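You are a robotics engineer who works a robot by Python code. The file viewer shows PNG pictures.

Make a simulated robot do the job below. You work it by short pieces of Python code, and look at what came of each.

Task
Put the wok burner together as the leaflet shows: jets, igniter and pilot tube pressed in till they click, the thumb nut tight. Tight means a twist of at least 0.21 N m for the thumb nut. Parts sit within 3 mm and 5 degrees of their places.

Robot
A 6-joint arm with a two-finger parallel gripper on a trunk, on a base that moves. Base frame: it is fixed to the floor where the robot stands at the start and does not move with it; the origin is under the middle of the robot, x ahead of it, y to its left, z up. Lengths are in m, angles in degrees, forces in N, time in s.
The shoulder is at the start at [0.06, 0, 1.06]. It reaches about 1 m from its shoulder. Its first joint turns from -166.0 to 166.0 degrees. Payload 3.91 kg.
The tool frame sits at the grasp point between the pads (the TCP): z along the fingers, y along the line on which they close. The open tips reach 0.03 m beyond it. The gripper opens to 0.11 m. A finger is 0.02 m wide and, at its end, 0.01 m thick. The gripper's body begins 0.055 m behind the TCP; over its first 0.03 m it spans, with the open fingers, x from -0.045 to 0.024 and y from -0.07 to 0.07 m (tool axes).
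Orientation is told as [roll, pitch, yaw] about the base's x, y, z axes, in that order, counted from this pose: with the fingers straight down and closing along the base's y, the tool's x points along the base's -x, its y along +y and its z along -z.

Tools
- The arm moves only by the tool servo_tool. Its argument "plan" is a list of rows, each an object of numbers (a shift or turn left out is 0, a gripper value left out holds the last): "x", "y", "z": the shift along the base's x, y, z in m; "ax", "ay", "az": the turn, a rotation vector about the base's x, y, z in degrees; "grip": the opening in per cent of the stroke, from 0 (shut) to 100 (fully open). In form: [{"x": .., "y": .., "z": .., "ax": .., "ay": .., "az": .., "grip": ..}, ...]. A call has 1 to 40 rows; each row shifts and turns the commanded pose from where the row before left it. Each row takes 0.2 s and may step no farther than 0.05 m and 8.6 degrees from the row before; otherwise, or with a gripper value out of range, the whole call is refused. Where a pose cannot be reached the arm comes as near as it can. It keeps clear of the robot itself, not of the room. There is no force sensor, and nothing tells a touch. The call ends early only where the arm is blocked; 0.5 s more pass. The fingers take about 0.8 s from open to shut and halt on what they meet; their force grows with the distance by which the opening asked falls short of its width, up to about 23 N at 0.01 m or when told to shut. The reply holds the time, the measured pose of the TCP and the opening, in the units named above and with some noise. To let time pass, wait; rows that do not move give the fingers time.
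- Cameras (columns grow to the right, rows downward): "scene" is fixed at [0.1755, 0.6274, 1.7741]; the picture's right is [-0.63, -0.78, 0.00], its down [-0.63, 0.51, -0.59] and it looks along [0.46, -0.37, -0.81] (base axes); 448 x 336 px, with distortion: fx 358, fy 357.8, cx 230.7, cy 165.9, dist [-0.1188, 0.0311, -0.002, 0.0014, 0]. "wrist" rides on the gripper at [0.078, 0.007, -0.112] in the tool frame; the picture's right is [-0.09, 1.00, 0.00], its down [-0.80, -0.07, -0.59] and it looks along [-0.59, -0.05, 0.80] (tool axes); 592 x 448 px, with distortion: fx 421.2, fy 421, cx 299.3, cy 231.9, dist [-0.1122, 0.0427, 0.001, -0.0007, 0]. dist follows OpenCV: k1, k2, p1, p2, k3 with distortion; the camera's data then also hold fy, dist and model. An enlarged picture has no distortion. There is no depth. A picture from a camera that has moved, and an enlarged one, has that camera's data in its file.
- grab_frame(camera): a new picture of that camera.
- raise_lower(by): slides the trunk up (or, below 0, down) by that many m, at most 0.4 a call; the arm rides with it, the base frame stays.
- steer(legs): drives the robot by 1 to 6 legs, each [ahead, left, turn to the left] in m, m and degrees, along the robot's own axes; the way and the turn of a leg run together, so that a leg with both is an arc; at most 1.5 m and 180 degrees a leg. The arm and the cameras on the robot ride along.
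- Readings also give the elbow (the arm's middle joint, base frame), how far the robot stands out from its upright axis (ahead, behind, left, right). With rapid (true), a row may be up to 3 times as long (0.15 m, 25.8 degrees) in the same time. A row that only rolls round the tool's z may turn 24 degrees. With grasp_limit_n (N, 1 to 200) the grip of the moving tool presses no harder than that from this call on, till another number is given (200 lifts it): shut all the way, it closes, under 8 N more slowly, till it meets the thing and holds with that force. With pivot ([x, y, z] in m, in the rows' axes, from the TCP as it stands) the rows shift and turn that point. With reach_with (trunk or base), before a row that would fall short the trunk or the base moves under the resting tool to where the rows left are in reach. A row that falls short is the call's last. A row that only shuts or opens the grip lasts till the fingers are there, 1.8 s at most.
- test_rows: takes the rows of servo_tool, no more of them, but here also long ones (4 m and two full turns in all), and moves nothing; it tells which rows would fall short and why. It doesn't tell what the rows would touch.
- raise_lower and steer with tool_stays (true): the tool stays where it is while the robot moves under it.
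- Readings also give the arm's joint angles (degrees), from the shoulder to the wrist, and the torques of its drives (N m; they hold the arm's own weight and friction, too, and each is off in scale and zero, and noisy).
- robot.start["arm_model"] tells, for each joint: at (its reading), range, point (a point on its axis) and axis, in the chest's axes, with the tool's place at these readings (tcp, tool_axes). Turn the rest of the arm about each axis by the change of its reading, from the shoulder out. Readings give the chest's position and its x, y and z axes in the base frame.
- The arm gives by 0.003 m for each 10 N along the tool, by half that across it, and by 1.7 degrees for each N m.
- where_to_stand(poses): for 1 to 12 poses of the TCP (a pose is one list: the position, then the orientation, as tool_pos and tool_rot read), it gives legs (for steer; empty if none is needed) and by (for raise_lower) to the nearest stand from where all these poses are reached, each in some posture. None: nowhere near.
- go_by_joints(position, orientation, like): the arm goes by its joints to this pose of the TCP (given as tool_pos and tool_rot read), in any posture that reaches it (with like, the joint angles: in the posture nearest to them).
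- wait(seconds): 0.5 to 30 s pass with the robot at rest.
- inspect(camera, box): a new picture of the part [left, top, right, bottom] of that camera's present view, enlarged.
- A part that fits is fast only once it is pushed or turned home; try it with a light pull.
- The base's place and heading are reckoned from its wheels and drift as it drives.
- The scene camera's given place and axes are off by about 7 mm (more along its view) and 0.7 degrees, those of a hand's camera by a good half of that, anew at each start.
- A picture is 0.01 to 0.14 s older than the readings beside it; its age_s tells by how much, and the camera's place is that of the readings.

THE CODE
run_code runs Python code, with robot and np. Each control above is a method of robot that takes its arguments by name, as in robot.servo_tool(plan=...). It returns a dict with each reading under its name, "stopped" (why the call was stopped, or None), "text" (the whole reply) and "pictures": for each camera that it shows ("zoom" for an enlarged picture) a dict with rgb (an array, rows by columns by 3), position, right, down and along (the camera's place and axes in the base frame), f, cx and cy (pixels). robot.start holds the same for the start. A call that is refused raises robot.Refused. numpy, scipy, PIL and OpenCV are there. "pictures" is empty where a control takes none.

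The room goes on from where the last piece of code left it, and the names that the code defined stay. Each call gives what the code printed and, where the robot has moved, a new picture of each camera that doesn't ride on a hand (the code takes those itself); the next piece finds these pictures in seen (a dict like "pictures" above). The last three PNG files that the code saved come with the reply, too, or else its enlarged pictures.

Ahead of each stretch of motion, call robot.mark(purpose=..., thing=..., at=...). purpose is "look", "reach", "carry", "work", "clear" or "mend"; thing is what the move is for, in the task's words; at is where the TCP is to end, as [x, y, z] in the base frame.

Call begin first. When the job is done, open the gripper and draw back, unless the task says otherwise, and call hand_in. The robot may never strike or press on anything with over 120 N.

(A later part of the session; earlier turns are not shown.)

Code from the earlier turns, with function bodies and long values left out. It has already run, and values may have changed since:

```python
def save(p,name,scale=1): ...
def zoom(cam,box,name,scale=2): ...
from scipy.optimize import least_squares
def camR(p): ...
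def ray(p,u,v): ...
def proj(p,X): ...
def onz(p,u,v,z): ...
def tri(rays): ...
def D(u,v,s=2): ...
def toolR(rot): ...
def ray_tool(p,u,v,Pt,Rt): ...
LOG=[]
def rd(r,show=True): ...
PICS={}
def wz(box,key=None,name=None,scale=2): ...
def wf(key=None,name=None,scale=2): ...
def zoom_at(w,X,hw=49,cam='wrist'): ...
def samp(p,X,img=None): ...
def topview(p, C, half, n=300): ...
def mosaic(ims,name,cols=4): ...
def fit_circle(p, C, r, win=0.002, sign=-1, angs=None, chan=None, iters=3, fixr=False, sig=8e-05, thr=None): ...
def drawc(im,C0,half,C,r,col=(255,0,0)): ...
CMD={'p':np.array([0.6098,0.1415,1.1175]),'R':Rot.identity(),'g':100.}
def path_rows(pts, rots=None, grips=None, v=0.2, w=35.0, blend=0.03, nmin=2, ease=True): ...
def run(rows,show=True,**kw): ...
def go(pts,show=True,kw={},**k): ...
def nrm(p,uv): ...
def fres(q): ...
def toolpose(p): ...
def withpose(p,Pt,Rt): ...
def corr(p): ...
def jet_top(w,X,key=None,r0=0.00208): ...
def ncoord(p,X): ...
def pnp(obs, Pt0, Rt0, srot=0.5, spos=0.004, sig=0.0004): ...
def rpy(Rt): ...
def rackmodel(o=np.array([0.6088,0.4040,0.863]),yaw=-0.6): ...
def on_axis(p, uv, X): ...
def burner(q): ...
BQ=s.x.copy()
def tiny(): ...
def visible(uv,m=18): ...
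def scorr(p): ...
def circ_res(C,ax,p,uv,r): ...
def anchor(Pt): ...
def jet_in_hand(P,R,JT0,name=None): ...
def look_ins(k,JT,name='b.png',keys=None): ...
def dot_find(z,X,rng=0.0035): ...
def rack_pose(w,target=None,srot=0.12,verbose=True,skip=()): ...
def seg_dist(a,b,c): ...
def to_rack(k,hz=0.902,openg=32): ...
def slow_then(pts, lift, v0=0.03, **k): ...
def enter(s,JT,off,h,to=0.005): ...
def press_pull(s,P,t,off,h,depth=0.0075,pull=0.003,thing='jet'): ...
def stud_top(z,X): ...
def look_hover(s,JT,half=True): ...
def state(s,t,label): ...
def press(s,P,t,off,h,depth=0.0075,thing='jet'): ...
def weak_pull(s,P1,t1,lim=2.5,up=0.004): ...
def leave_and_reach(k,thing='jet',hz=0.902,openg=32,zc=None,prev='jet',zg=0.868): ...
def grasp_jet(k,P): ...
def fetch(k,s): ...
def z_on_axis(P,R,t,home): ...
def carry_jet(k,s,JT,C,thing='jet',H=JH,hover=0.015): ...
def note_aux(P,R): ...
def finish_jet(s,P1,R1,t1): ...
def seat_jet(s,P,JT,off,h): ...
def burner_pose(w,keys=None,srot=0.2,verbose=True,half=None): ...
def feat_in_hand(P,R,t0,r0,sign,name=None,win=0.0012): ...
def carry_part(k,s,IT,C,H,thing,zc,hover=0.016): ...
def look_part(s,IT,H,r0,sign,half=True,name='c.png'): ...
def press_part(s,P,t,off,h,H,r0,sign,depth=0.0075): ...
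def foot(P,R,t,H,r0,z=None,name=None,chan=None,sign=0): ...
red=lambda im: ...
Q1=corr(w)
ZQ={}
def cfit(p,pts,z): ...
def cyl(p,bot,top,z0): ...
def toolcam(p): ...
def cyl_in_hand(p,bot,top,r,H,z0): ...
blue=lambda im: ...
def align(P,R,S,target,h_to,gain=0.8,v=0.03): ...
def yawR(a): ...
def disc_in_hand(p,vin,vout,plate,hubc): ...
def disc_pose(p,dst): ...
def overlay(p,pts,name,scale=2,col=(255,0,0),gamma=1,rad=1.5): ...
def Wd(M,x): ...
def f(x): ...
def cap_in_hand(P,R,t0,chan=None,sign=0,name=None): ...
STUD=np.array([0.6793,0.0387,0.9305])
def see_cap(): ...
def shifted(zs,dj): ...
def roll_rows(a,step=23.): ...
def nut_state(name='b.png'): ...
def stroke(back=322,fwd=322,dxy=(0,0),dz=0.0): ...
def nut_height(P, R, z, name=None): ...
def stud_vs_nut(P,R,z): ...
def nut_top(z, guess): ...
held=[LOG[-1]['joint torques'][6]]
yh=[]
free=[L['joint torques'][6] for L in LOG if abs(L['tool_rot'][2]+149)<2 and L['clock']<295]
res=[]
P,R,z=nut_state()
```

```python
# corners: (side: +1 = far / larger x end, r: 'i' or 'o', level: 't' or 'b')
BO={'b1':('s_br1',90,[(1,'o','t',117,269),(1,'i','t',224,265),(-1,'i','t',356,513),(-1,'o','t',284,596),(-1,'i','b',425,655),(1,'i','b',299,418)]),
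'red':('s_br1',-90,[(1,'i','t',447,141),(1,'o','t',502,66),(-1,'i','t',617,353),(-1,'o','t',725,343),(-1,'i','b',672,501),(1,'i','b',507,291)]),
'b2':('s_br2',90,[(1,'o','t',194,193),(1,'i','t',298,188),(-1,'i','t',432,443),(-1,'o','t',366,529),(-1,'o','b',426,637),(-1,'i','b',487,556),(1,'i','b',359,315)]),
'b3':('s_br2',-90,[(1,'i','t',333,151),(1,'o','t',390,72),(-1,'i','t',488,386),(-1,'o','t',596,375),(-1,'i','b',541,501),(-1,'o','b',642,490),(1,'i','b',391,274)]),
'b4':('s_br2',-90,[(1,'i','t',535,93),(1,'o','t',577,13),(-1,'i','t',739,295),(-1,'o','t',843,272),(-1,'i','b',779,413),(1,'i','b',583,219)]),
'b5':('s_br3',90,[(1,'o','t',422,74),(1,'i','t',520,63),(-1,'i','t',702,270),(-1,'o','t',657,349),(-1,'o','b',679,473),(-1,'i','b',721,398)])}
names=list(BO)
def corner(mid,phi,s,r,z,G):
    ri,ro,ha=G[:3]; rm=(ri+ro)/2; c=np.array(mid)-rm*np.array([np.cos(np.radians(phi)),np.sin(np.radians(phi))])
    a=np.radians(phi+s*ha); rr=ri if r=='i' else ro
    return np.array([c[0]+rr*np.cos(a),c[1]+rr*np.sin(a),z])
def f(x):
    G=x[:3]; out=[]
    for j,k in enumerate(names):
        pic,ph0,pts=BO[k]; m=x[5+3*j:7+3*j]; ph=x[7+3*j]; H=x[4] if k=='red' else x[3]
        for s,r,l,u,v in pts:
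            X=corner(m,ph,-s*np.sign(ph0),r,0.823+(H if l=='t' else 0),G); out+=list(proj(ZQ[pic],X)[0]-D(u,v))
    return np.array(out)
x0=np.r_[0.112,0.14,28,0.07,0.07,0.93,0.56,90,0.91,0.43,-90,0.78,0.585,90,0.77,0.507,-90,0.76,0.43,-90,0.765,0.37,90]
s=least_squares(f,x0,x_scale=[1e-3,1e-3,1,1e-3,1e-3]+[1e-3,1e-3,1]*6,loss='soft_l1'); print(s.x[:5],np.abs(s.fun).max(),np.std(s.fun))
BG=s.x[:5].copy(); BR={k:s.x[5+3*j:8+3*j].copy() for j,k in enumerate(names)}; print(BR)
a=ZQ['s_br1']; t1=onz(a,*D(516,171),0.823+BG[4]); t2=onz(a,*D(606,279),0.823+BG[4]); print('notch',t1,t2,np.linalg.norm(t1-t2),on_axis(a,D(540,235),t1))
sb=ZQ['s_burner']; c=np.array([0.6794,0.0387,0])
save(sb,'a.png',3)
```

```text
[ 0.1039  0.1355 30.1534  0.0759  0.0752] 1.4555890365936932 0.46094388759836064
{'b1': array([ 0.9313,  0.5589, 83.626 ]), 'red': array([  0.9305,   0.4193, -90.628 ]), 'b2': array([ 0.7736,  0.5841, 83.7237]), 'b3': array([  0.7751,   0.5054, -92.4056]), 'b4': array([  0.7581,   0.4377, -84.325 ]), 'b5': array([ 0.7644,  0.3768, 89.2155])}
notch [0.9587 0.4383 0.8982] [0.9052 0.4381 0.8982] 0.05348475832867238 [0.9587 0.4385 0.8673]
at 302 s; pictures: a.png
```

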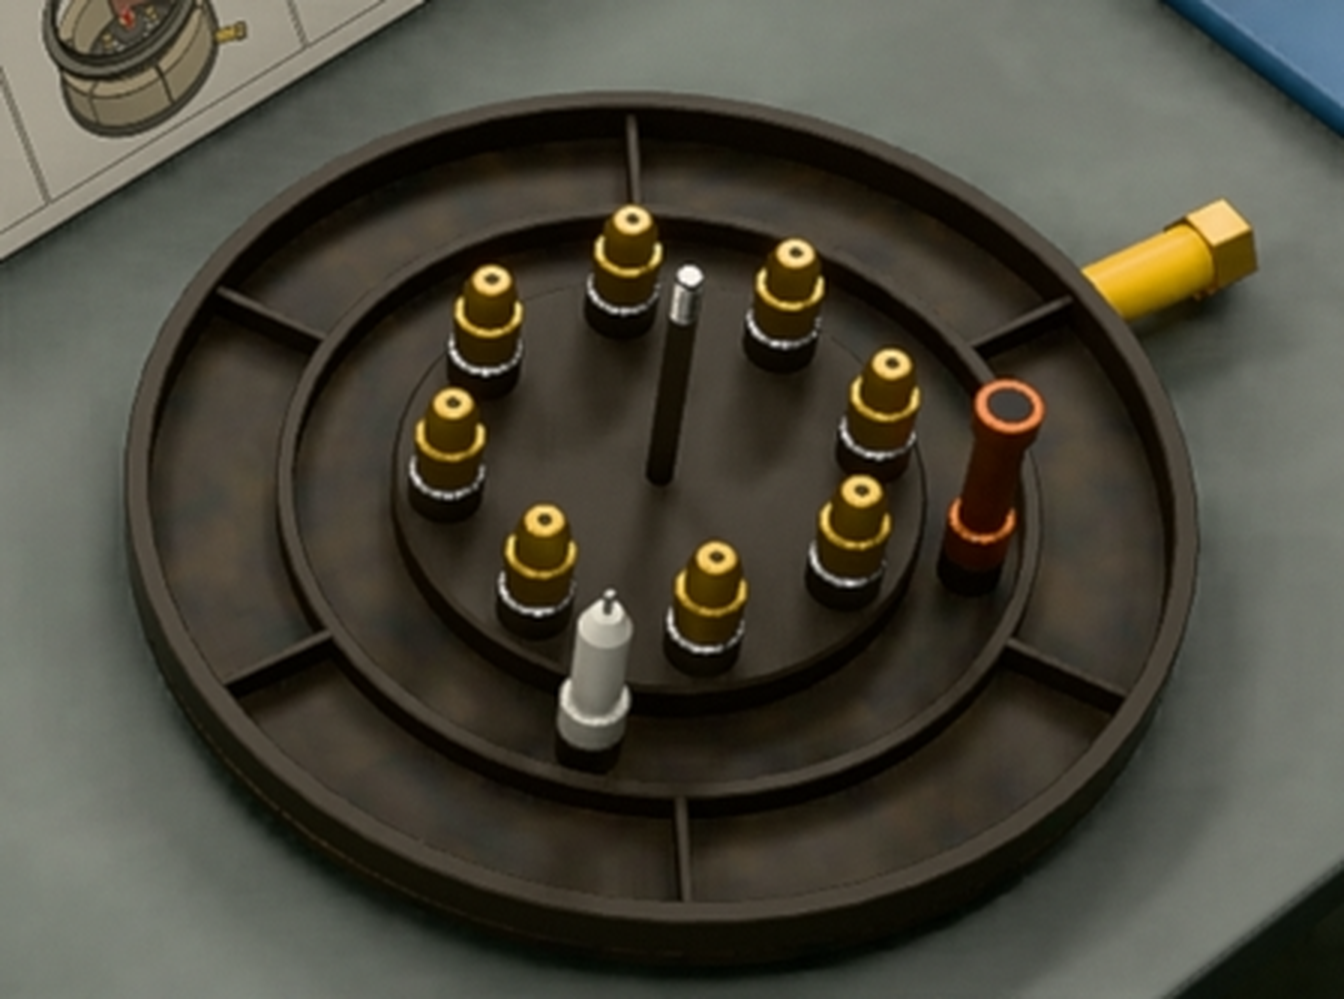

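```python
robot.mark(purpose='work',thing='thumb nut',at=[0.6793,0.0387,0.949])
back=157+14
rows=[{'grip':35},{'az':8.0,'z':-0.001}]; n=7; rows+=[{'az':(back-16)/n}]*n+[{'az':8.0},{'grip':0}]
r=run(rows); tw=[]
for i in range(4):
    r=run([{'az':-2.0},{'az':-2.0}],show=False); tw.append((r['joint torques'][6],round(r['tool_rot'][2]-CMD['R'].as_euler('xyz',degrees=True)[2],2),r['opening']))
print('wrist torque, yaw lag, opening:',tw)
P,R,z=nut_state(); print(nut_top(z,0.932))
```

```text
t 306.0 cmd [0.6793 0.0387 0.9498] dev mm [-0.1  0.7 -0.2] rot [-0.1, 0.3, 14.2] open 0.0283 tq [0.68, -19.83, 0.7, -6.71, -0.58, 0.07, -0.33] chest z 1.0606 stop None
wrist torque, yaw lag, opening: [(0.33, np.float64(0.7), 0.0287), (0.3, np.float64(0.5), 0.0288), (0.16, np.float64(0.4), 0.0291), (0.11, np.float64(0.4), 0.0294)]
burner pnp ['a', 'b', 'c', 'd', 'e', 'g', 'h'] dev mm [-1.59  0.08 -0.81] rpy [-0.09 -0.12 -1.52] res [-0.  -0.1  0.1  0.  -0.1 -0.   0.1  0.1 -0.1 -0.   0.  -0.1 -0.  -0. ]
hand [0.6777 0.0388 0.949 ] axis off [ -1.87  -0.04 -13.81]
0.9320999999999997
at 309 s; pictures: scene, b.png
```

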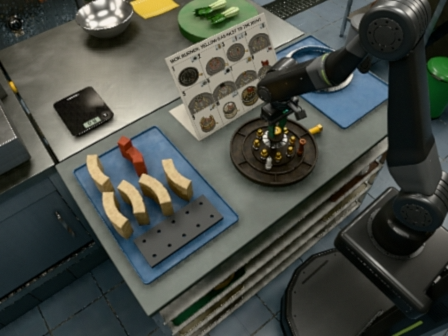

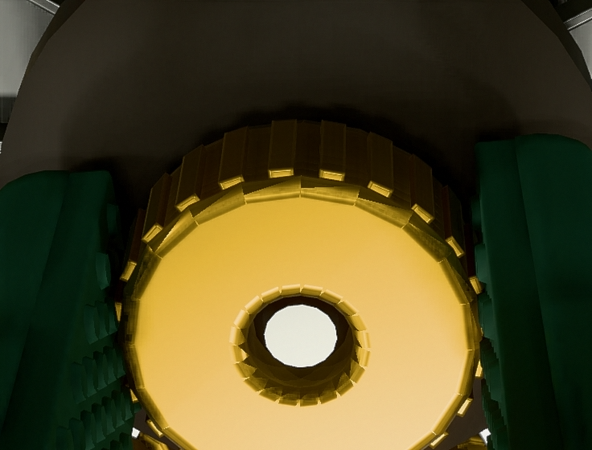

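```python
anchor(P); p=CMD['p'].copy()
robot.mark(purpose='clear',thing='thumb nut',at=[float(p[0]),float(p[1]),1.03])
run([{'grip':44}]+path_rows([[p[0],p[1],1.03]],rots=[yawR(0)],v=0.15))
w=wf('r1','a.png',2); P,R=burner_pose(w); RW1=withpose(w,P,R)
ZR=[withpose(wz(b),P,R) for b in ([60,20,230,149],[380,30,550,159],[100,130,270,259],[330,130,500,259])]
mosaic([z['rgb'] for z in ZR],'b.png',2)
print(robot.where_to_stand(poses=[[0.931,0.559,0.905,0,0,-6],[0.931,0.559,1.0,0,0,-6],[0.931,0.419,0.87,0,0,0],[0.72,-0.08,1.03,0,0,20],[0.557,0.06,0.92,0,0,80]])['text'])
```

```text
t 310.6 cmd [0.6777 0.0388 1.03  ] dev mm [0.8 0.7 1.3] rot [-0.2, 0.1, -0.2] open 0.0482 tq [0.46, -17.53, 0.73, -8.67, -0.83, 0.05, -0.08] chest z 1.0608 stop None
burner pnp ['a', 'd', 'e', 'f', 'g', 'h'] dev mm [ 0.41 -0.24  0.59] rpy [ 0.11 -0.23 -0.04] res [ 0.   0.1 -0.  -0.1  0.   0.1 -0.  -0.1 -0.1 -0.  -0.  -0. ]
legs: [[0.0, 0.375, 0.0]]
by: 0.0
at 311 s; pictures: scene, a.png, b.png
```

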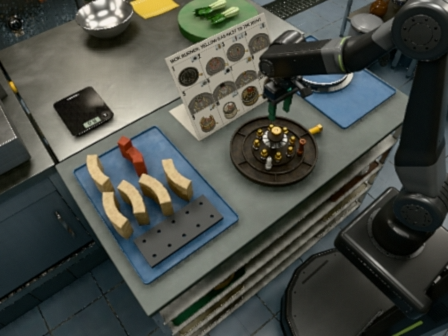

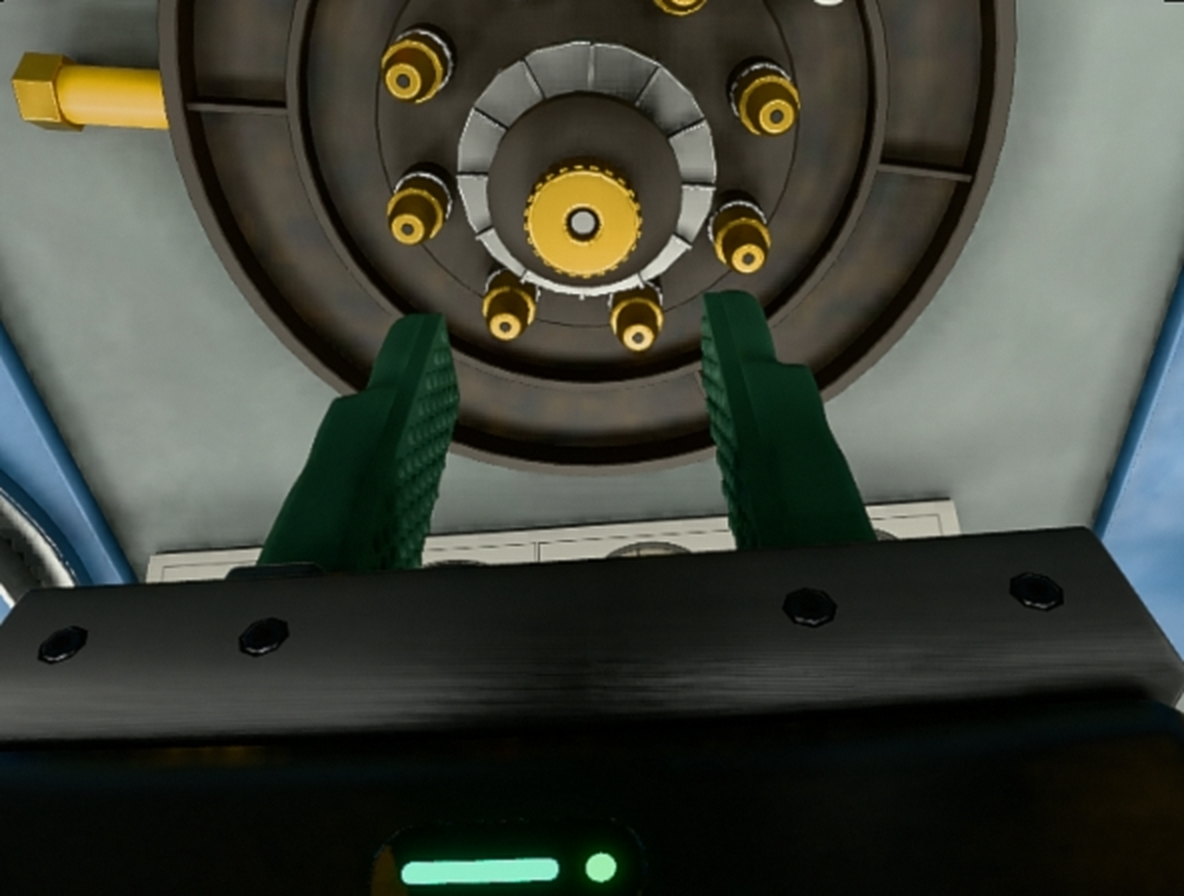

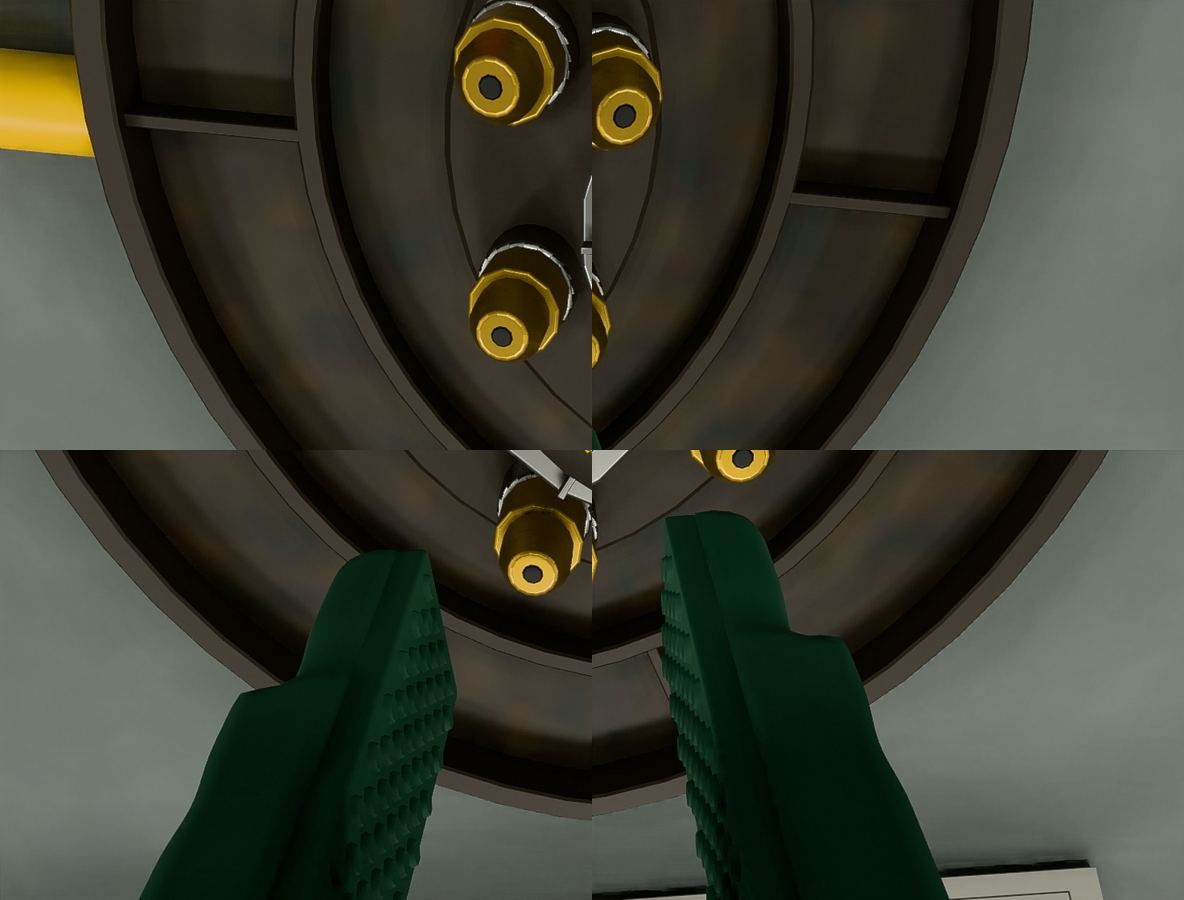

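```python
import inspect as _i
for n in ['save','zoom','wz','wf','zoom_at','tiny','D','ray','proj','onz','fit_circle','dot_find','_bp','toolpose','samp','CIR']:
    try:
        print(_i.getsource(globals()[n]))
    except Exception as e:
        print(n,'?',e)
s=robot.grab_frame(camera='scene')['pictures']['scene']; S0=s
save(s,'s0.png',2)
import os
print(sorted(os.listdir('.'))[:200])
```

```text
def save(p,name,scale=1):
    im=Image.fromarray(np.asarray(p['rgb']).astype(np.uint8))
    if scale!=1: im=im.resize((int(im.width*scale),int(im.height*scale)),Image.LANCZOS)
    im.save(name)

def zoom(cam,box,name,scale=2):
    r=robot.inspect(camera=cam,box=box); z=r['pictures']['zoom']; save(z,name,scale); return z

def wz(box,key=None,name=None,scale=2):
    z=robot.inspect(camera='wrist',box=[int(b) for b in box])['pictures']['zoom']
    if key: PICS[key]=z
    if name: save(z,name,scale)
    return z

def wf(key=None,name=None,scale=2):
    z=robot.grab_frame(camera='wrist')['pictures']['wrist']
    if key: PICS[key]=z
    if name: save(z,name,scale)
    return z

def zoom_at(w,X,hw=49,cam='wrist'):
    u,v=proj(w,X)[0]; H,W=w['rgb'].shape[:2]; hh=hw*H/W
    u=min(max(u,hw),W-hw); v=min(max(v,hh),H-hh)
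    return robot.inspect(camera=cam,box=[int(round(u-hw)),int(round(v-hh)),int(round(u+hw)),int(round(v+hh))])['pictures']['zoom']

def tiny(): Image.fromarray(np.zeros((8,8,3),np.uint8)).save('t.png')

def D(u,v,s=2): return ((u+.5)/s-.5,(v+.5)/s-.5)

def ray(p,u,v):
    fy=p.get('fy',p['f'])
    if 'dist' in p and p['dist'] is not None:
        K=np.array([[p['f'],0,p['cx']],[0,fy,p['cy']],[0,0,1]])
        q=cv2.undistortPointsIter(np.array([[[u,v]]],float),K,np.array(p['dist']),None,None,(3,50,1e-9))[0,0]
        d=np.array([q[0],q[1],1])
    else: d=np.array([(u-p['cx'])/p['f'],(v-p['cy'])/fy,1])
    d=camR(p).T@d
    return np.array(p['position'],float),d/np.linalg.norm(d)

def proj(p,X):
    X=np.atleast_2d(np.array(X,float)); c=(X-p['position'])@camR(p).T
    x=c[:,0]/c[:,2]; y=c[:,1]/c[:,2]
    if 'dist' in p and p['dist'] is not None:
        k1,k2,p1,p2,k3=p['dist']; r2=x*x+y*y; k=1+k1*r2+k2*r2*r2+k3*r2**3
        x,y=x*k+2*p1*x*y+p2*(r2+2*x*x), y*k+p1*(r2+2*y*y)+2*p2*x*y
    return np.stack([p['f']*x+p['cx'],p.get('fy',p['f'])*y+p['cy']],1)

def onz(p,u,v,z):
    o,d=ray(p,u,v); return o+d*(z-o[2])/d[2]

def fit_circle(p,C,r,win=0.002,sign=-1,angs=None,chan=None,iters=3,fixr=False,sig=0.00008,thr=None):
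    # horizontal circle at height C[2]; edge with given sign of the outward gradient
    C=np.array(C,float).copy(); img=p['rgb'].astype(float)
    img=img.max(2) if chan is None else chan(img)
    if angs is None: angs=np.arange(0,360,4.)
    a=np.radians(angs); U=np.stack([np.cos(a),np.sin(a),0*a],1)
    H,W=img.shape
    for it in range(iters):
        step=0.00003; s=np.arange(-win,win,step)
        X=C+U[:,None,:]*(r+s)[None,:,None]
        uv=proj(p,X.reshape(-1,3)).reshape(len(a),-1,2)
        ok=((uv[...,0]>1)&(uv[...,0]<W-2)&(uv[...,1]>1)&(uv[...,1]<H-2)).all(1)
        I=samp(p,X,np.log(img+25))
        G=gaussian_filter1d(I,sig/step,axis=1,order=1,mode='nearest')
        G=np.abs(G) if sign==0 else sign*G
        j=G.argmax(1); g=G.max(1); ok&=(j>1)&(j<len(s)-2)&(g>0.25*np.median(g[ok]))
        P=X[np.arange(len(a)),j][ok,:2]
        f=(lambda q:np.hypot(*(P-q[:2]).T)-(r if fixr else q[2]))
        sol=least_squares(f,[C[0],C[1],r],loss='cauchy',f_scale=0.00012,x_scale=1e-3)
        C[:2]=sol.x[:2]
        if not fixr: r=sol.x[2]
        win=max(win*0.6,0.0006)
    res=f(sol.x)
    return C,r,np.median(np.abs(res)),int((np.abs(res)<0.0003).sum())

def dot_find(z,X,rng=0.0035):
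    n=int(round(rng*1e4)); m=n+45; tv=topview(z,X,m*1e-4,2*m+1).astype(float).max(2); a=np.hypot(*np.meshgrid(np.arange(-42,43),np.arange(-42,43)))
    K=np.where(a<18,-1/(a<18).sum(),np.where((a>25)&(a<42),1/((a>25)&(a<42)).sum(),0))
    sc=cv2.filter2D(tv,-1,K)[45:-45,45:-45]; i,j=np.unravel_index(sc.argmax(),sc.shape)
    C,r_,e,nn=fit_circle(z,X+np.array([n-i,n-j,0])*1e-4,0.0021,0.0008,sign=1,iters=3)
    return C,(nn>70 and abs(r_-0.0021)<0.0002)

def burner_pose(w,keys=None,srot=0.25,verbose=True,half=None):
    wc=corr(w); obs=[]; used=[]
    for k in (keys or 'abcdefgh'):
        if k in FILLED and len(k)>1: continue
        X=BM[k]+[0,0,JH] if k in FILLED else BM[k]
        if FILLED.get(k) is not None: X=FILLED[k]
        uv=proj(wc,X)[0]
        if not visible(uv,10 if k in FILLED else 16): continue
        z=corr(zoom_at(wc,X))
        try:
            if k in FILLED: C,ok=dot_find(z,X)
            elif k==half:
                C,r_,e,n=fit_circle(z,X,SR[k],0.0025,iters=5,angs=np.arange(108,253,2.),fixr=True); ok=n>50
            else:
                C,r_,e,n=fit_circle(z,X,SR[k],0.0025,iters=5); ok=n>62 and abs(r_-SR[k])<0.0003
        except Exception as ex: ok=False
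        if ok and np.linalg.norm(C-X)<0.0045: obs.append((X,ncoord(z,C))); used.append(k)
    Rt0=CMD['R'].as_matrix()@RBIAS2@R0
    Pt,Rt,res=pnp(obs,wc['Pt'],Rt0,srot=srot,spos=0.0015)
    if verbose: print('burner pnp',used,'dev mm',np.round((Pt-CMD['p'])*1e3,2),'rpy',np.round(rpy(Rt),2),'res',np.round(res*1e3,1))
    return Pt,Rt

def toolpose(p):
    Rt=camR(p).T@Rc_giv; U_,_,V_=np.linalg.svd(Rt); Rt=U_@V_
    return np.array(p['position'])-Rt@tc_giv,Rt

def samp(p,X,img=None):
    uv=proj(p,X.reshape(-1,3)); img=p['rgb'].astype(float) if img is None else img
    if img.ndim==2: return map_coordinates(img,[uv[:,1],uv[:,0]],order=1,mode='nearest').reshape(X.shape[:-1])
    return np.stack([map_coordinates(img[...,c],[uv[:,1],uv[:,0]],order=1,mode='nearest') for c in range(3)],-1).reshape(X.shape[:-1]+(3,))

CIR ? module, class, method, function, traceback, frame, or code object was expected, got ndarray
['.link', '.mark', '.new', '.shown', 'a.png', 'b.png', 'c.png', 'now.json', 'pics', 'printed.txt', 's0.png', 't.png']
at 311 s; pictures: s0.png
```

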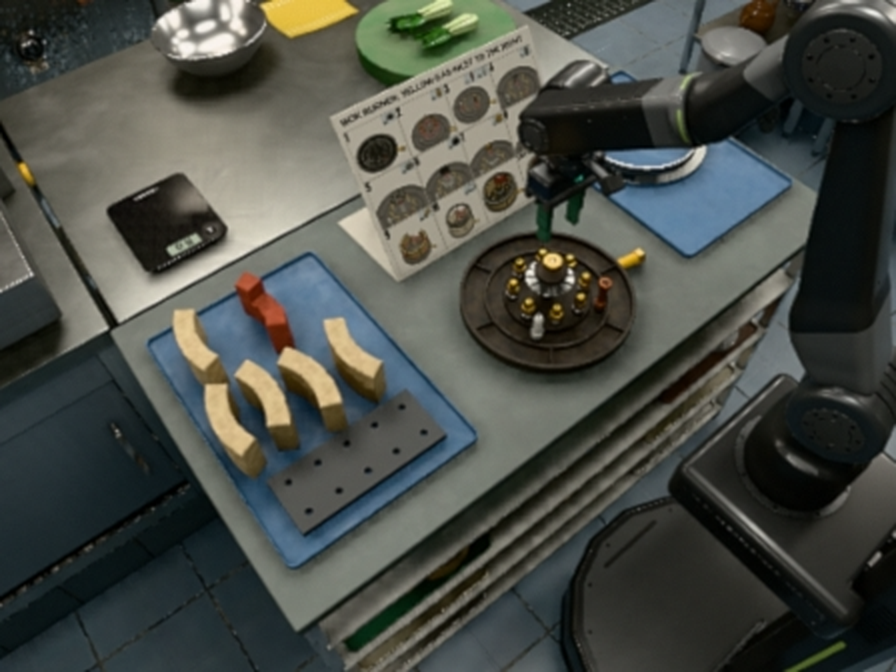

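```python
z=zoom('scene',[192,76,272,136],'a.png',2)
z=zoom('scene',[222,108,326,186],'b.png',2); SB0=z
w=wf('w_b0','c.png',2)
print(os.listdir('pics')[:10], list(PICS.keys())[-40:])
print(robot.test_rows(plan=[{'x':0.25,'y':0.38,'z':-0.14}])['text'])
```

```text
['669_zoom.json', '011_zoom.png', '645_scene.json', '516_wrist.png', '001_scene.png', '408_zoom.png', '366_zoom.png', '624_zoom.json', '458_zoom.json', '786_zoom.png'] ['p3', 'p3_n1', 'p3_n2', 'p3_n3', 'p3_n4', 'p3_f1', 'p3_f3', 'p3_f4', 'p3_b', 'p4', 'p4_j', 'p5', 'p5_j', 'p5_stud', 'p6', 'p6_j', 'p7', 'p7_j', 'p8', 'p8_j', 'p9', 'p9_j', 'p10', 'p10_j', 'p11', 'pressA', 'pullA', 'pullA2', 'q1', 'q2', 'q3', 'q4', 'q5', 'q6', 'q7', 'q8', 'q9', 'q10', 'r1', 'w_b0']
would fall short: row 1 (row 1: joint 3 at its end (1 is at the shoulder); short by 0.037 m and 0.0 degrees; no clear posture reaches the last pose from here; it does with the base 0.071 m ahead and 0.071 to the left; it does with the tool turned by [21.0, -21.0, 0.0] degrees about the base axes; with reach_with the robot looks for a place from which the rows are in reach)
at 311 s; pictures: scene, a.png, b.png, c.png
```

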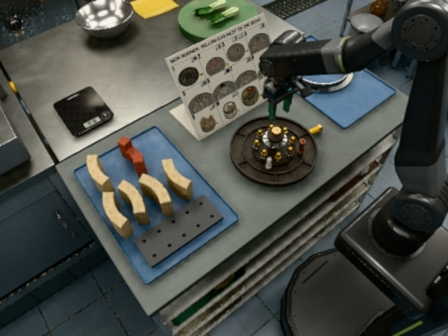

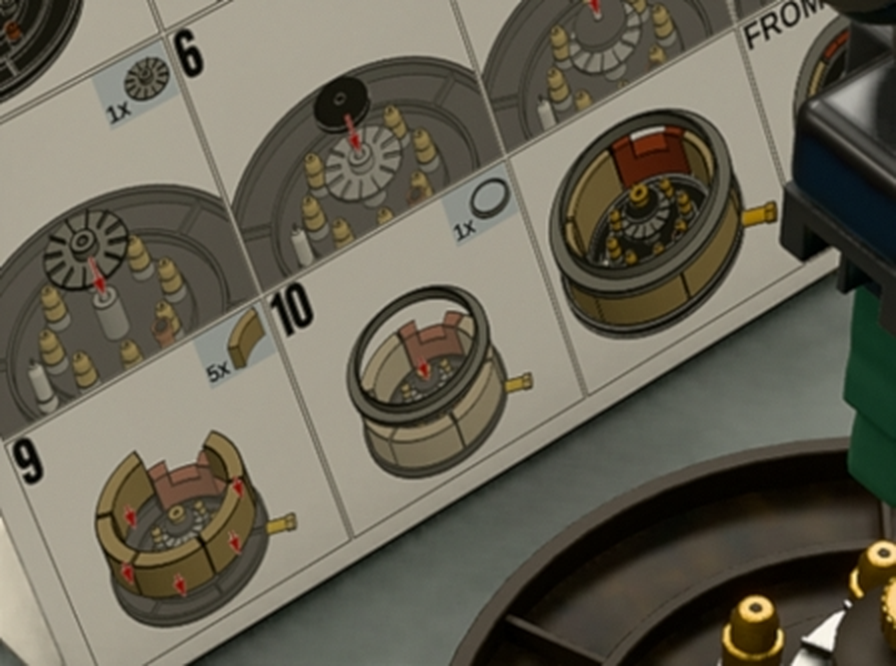

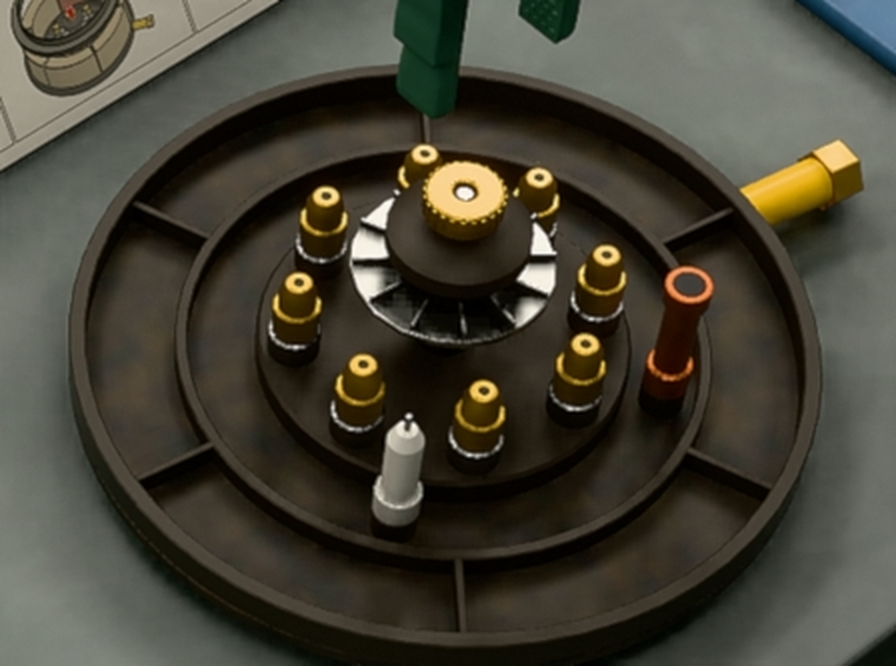

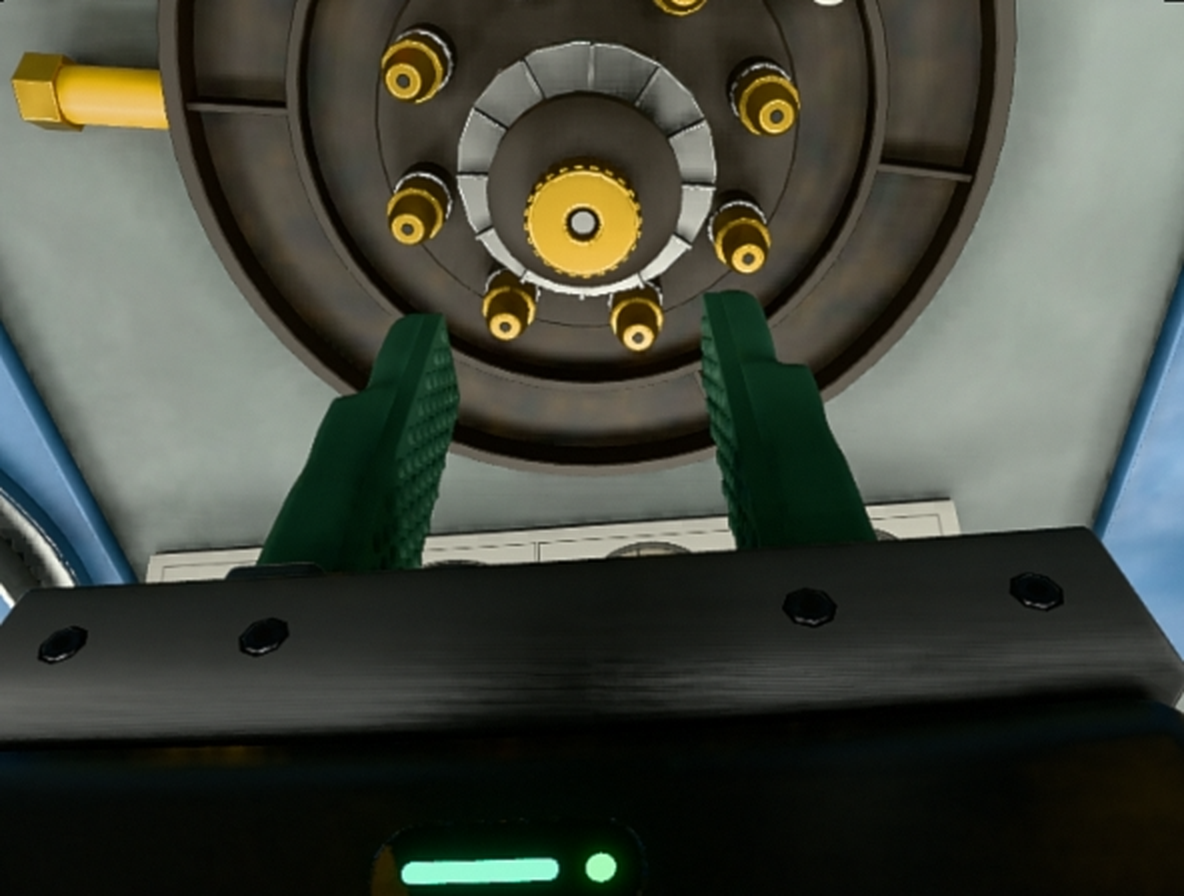

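```python
w=wf(); Pw,Rw=burner_pose(w); W0=withpose(w,Pw,Rw)
zl=withpose(wz([70,10,170,86],None,'a.png',2),Pw,Rw)
zr=withpose(wz([420,45,520,121],None,'b.png',2),Pw,Rw)
zf=withpose(wz([240,170,340,246],None,'c.png',2),Pw,Rw)
print(BQ, STUD)
```

```text
burner pnp ['a', 'd', 'e', 'f', 'g', 'h'] dev mm [ 0.41 -0.25  0.59] rpy [ 0.11 -0.23 -0.04] res [ 0.   0.1 -0.  -0.1  0.   0.1 -0.  -0.1 -0.1 -0.  -0.  -0. ]
[ 0.679   0.0387  0.86   12.4462] [0.6793 0.0387 0.9305]
at 311 s; pictures: a.png, b.png, c.png
```

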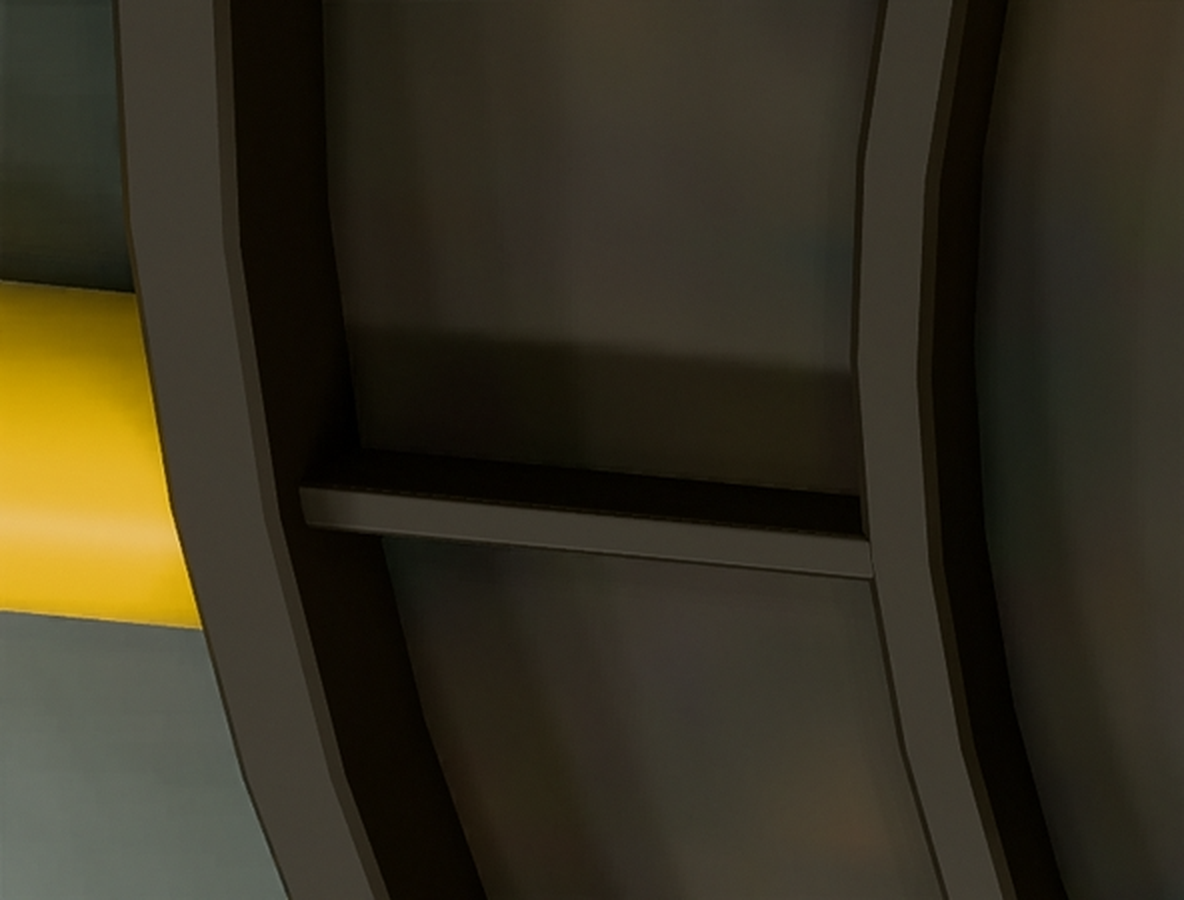

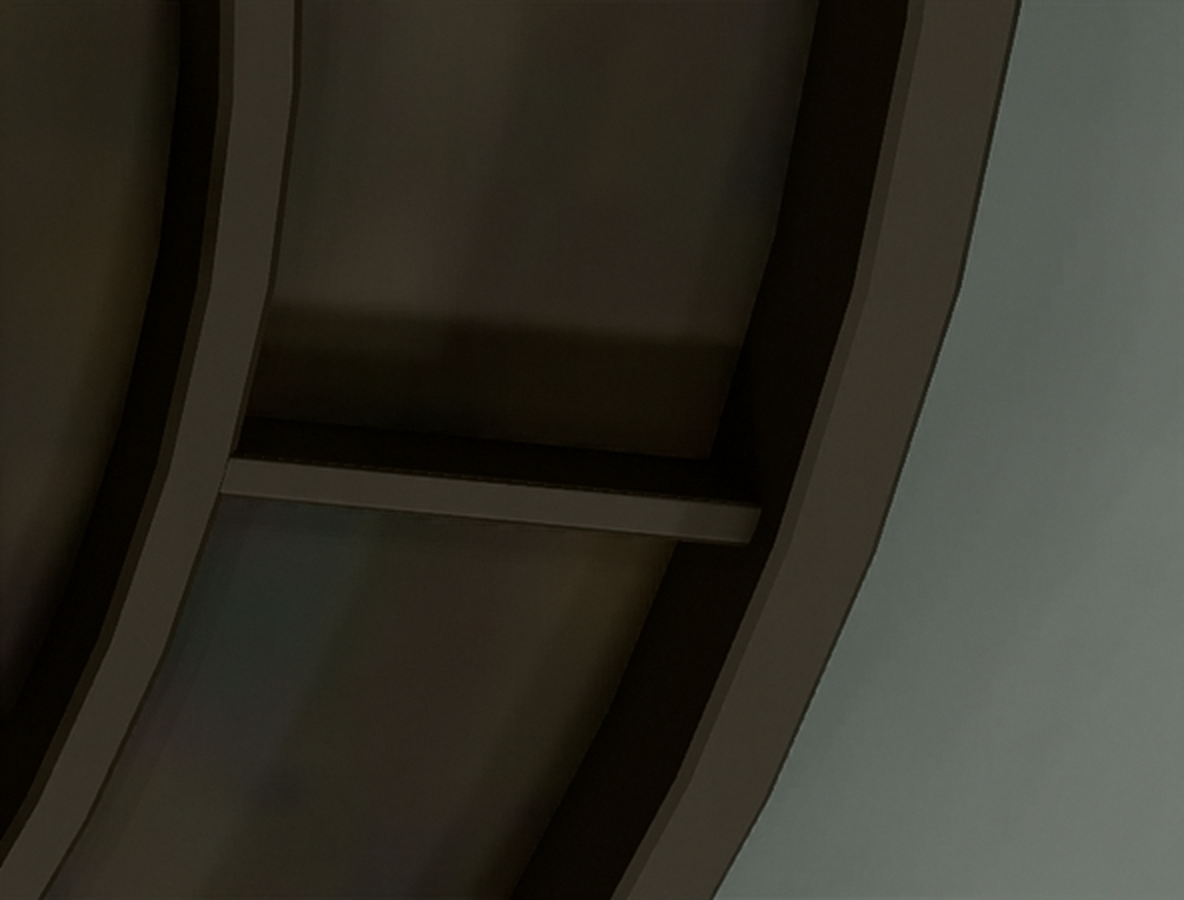

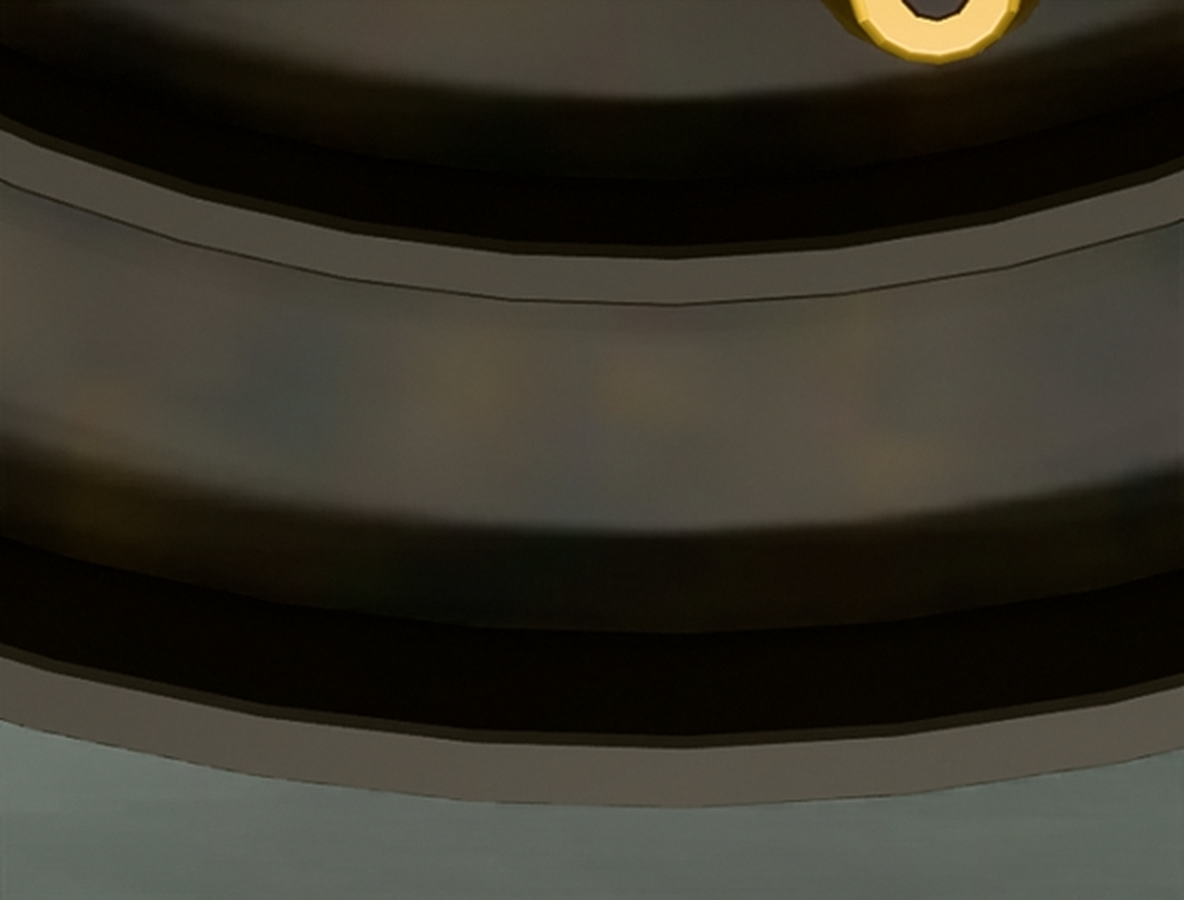

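```python
CB=np.array([0.6793,0.0387])
def circ3(obs,z0=0.845,fixc=True):
    def f(q):
        c=CB+q[2:4]*(0 if fixc else 1)
        return np.r_[[np.linalg.norm(onz(p,*D(u,v),q[0])[:2]-c)-q[1] for p,u,v in obs],q[2:4]*1e-2]
    s=least_squares(f,[z0,0.12,0,0],x_scale=1e-3); return s.x,np.round(s.fun[:-2]*1e3,2)
E={'outer wall top outer':[(zl,130,238),(zl,173,515),(zl,246,780),(zr,961,288),(zr,876,552),(zr,768,800),(zf,698,808),(zf,475,801),(zf,918,794)],
'outer wall top inner(lower chamfer)':[(zl,240,245),(zl,281,510),(zl,350,778),(zr,853,288),(zr,773,540),(zr,670,790),(zf,690,735),(zf,478,730),(zf,900,723)],
'outer wall foot':[(zl,329,215),(zl,425,715),(zr,776,235),(zr,605,712),(zf,685,633),(zf,480,627),(zf,890,621)],
'inner wall top outer':[(zl,858,150),(zl,853,360),(zl,900,750),(zr,300,85),(zr,273,292),(zr,162,665),(zf,678,306),(zf,512,301),(zf,843,296)],
'inner wall top inner':[(zl,940,175),(zl,932,375),(zl,975,750),(zr,218,98),(zr,196,288),(zr,97,640),(zf,675,246),(zf,510,241),(zf,835,236)],
'inner wall foot':[(zl,984,150),(zl,976,350),(zl,1020,720),(zr,178,65),(zr,160,255),(zf,672,181),(zf,510,176)]}
for k,o in E.items(): print(k,*circ3(o))
# rib top / foot by plane
def onplane(p,u,v,ang,off=0):
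    o,d=ray(p,*D(u,v)); n=np.array([-np.sin(np.radians(ang)),np.cos(np.radians(ang)),0]); t=(off-(o-np.r_[CB,0])@n)/(d@n); X=o+t*d
    return X,np.linalg.norm(X[:2]-CB)
for z_ in (0.846,0.848,0.85):
    for p,u,v in [(zl,301,486),(zl,307,527),(zl,869,540),(zl,873,578),(zr,231,457),(zr,220,493),(zr,762,508),(zr,748,545)]:
        X=onz(p,*D(u,v),z_)[:2]-CB; a=np.radians(79.95); print(z_,np.round([X@[np.cos(a),np.sin(a)]*1e3,X@[-np.sin(a),np.cos(a)]*1e3],2),end=' ')
    print()
for z_ in (0.836,0.838,0.84):
    for p,u,v in [(zl,360,450),(zl,858,496),(zr,245,416),(zr,712,459)]:
        X=onz(p,*D(u,v),z_)[:2]-CB; a=np.radians(79.95); print(z_,np.round([X@[np.cos(a),np.sin(a)]*1e3,X@[-np.sin(a),np.cos(a)]*1e3],2),end=' ')
    print()
```

```text
outer wall top outer [0.8481 0.1473 0.     0.    ] [-0.26 -0.11 -0.24  0.25  0.22  0.19  0.02 -0.1   0.04]
outer wall top inner(lower chamfer) [0.8481 0.1405 0.     0.    ] [-0.   -0.17 -0.28  0.23  0.04  0.2  -0.06  0.02  0.04]
outer wall foot [0.8347 0.1407 0.     0.    ] [-0.06 -0.21  0.26 -0.02 -0.01  0.    0.04]
inner wall top outer [0.844  0.1055 0.     0.    ] [-0.03 -0.19 -0.06  0.14  0.11  0.03 -0.02 -0.04  0.05]
inner wall top inner [0.8439 0.1006 0.     0.    ] [-0.01 -0.1  -0.07  0.06  0.08  0.05 -0.03 -0.    0.03]
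inner wall foot [0.8351 0.1005 0.     0.    ] [ 0.01 -0.14 -0.28  0.07  0.3  -0.01  0.04]
0.846 [-139.75    1.66] 0.846 [-139.89   -0.8 ] 0.846 [-104.43    1.72] 0.846 [-104.48   -0.58] 0.846 [104.68   1.69] 0.846 [104.64  -0.61] 0.846 [140.11   1.72] 0.846 [140.06  -0.68] 
0.848 [-138.84    2.18] 0.848 [-138.98   -0.26] 0.848 [-103.75    2.25] 0.848 [-103.8    -0.04] 0.848 [103.96   2.22] 0.848 [103.92  -0.07] 0.848 [139.15   2.25] 0.848 [139.11  -0.14] 
0.85 [-137.93    2.71] 0.85 [-138.06    0.29] 0.85 [-103.08    2.77] 0.85 [-103.13    0.5 ] 0.85 [103.24   2.74] 0.85 [103.2    0.47] 0.85 [138.19   2.77] 0.85 [138.15   0.4 ] 
0.836 [-140.03    1.63] 0.836 [-108.15    1.78] 0.836 [108.41   1.77] 0.836 [140.37   1.92] 
0.838 [-139.14    2.14] 0.838 [-107.48    2.29] 0.838 [107.69   2.27] 0.838 [139.45   2.43] 
0.84 [-138.26    2.64] 0.84 [-106.8    2.8] 0.84 [106.97   2.78] 0.84 [138.52   2.94]
at 311 s; pictures: none, as the robot has not moved
```

```python
save(ZQ['s_ring'],'a.png',2); save(ZQ['ring'],'b.png',2); save(Q1,'c.png',2)
for dy in (0.2,0.22,0.25,0.28):
    for nm,(x,y,zz,yaw) in {'b1':(0.9313,0.5589,0.90,-6.4),'b1h':(0.9313,0.5589,1.03,-6.4)}.items():
        r=robot.test_rows(plan=[{'x':x-0.678,'y':y-dy-0.0386,'z':zz-1.03,'az':yaw}]); print(dy,nm,r['text'][:200])
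```

```text
0.2 b1 would fall short: row 1 (row 1: joint 3 at its end (1 is at the shoulder); short by 0.008 m and 0.0 degrees; no clear posture reaches the last pose from here; it does with the base 0.1 m ahead and 0.0
0.2 b1h would fall short: row 1 (row 1: joint 3 at its end (1 is at the shoulder); short by 0.028 m and 0.0 degrees; no clear posture reaches the last pose from here; it does with the base 0.1 m ahead and 0.0
0.22 b1 every row is in reach
0.22 b1h would fall short: row 1 (row 1: joint 3 at its end (1 is at the shoulder); short by 0.018 m and 0.0 degrees; no clear posture reaches the last pose from here; it does with the base 0.1 m ahead and 0.0
0.25 b1 every row is in reach
0.25 b1h would fall short: row 1 (row 1: joint 3 at its end (1 is at the shoulder); short by 0.004 m and 0.0 degrees; the last pose is in reach with the trunk moved by 0.05 m; with reach_with the robot looks f
0.28 b1 every row is in reach
0.28 b1h every row is in reach
at 311 s; pictures: scene, a.png, b.png, c.png
```

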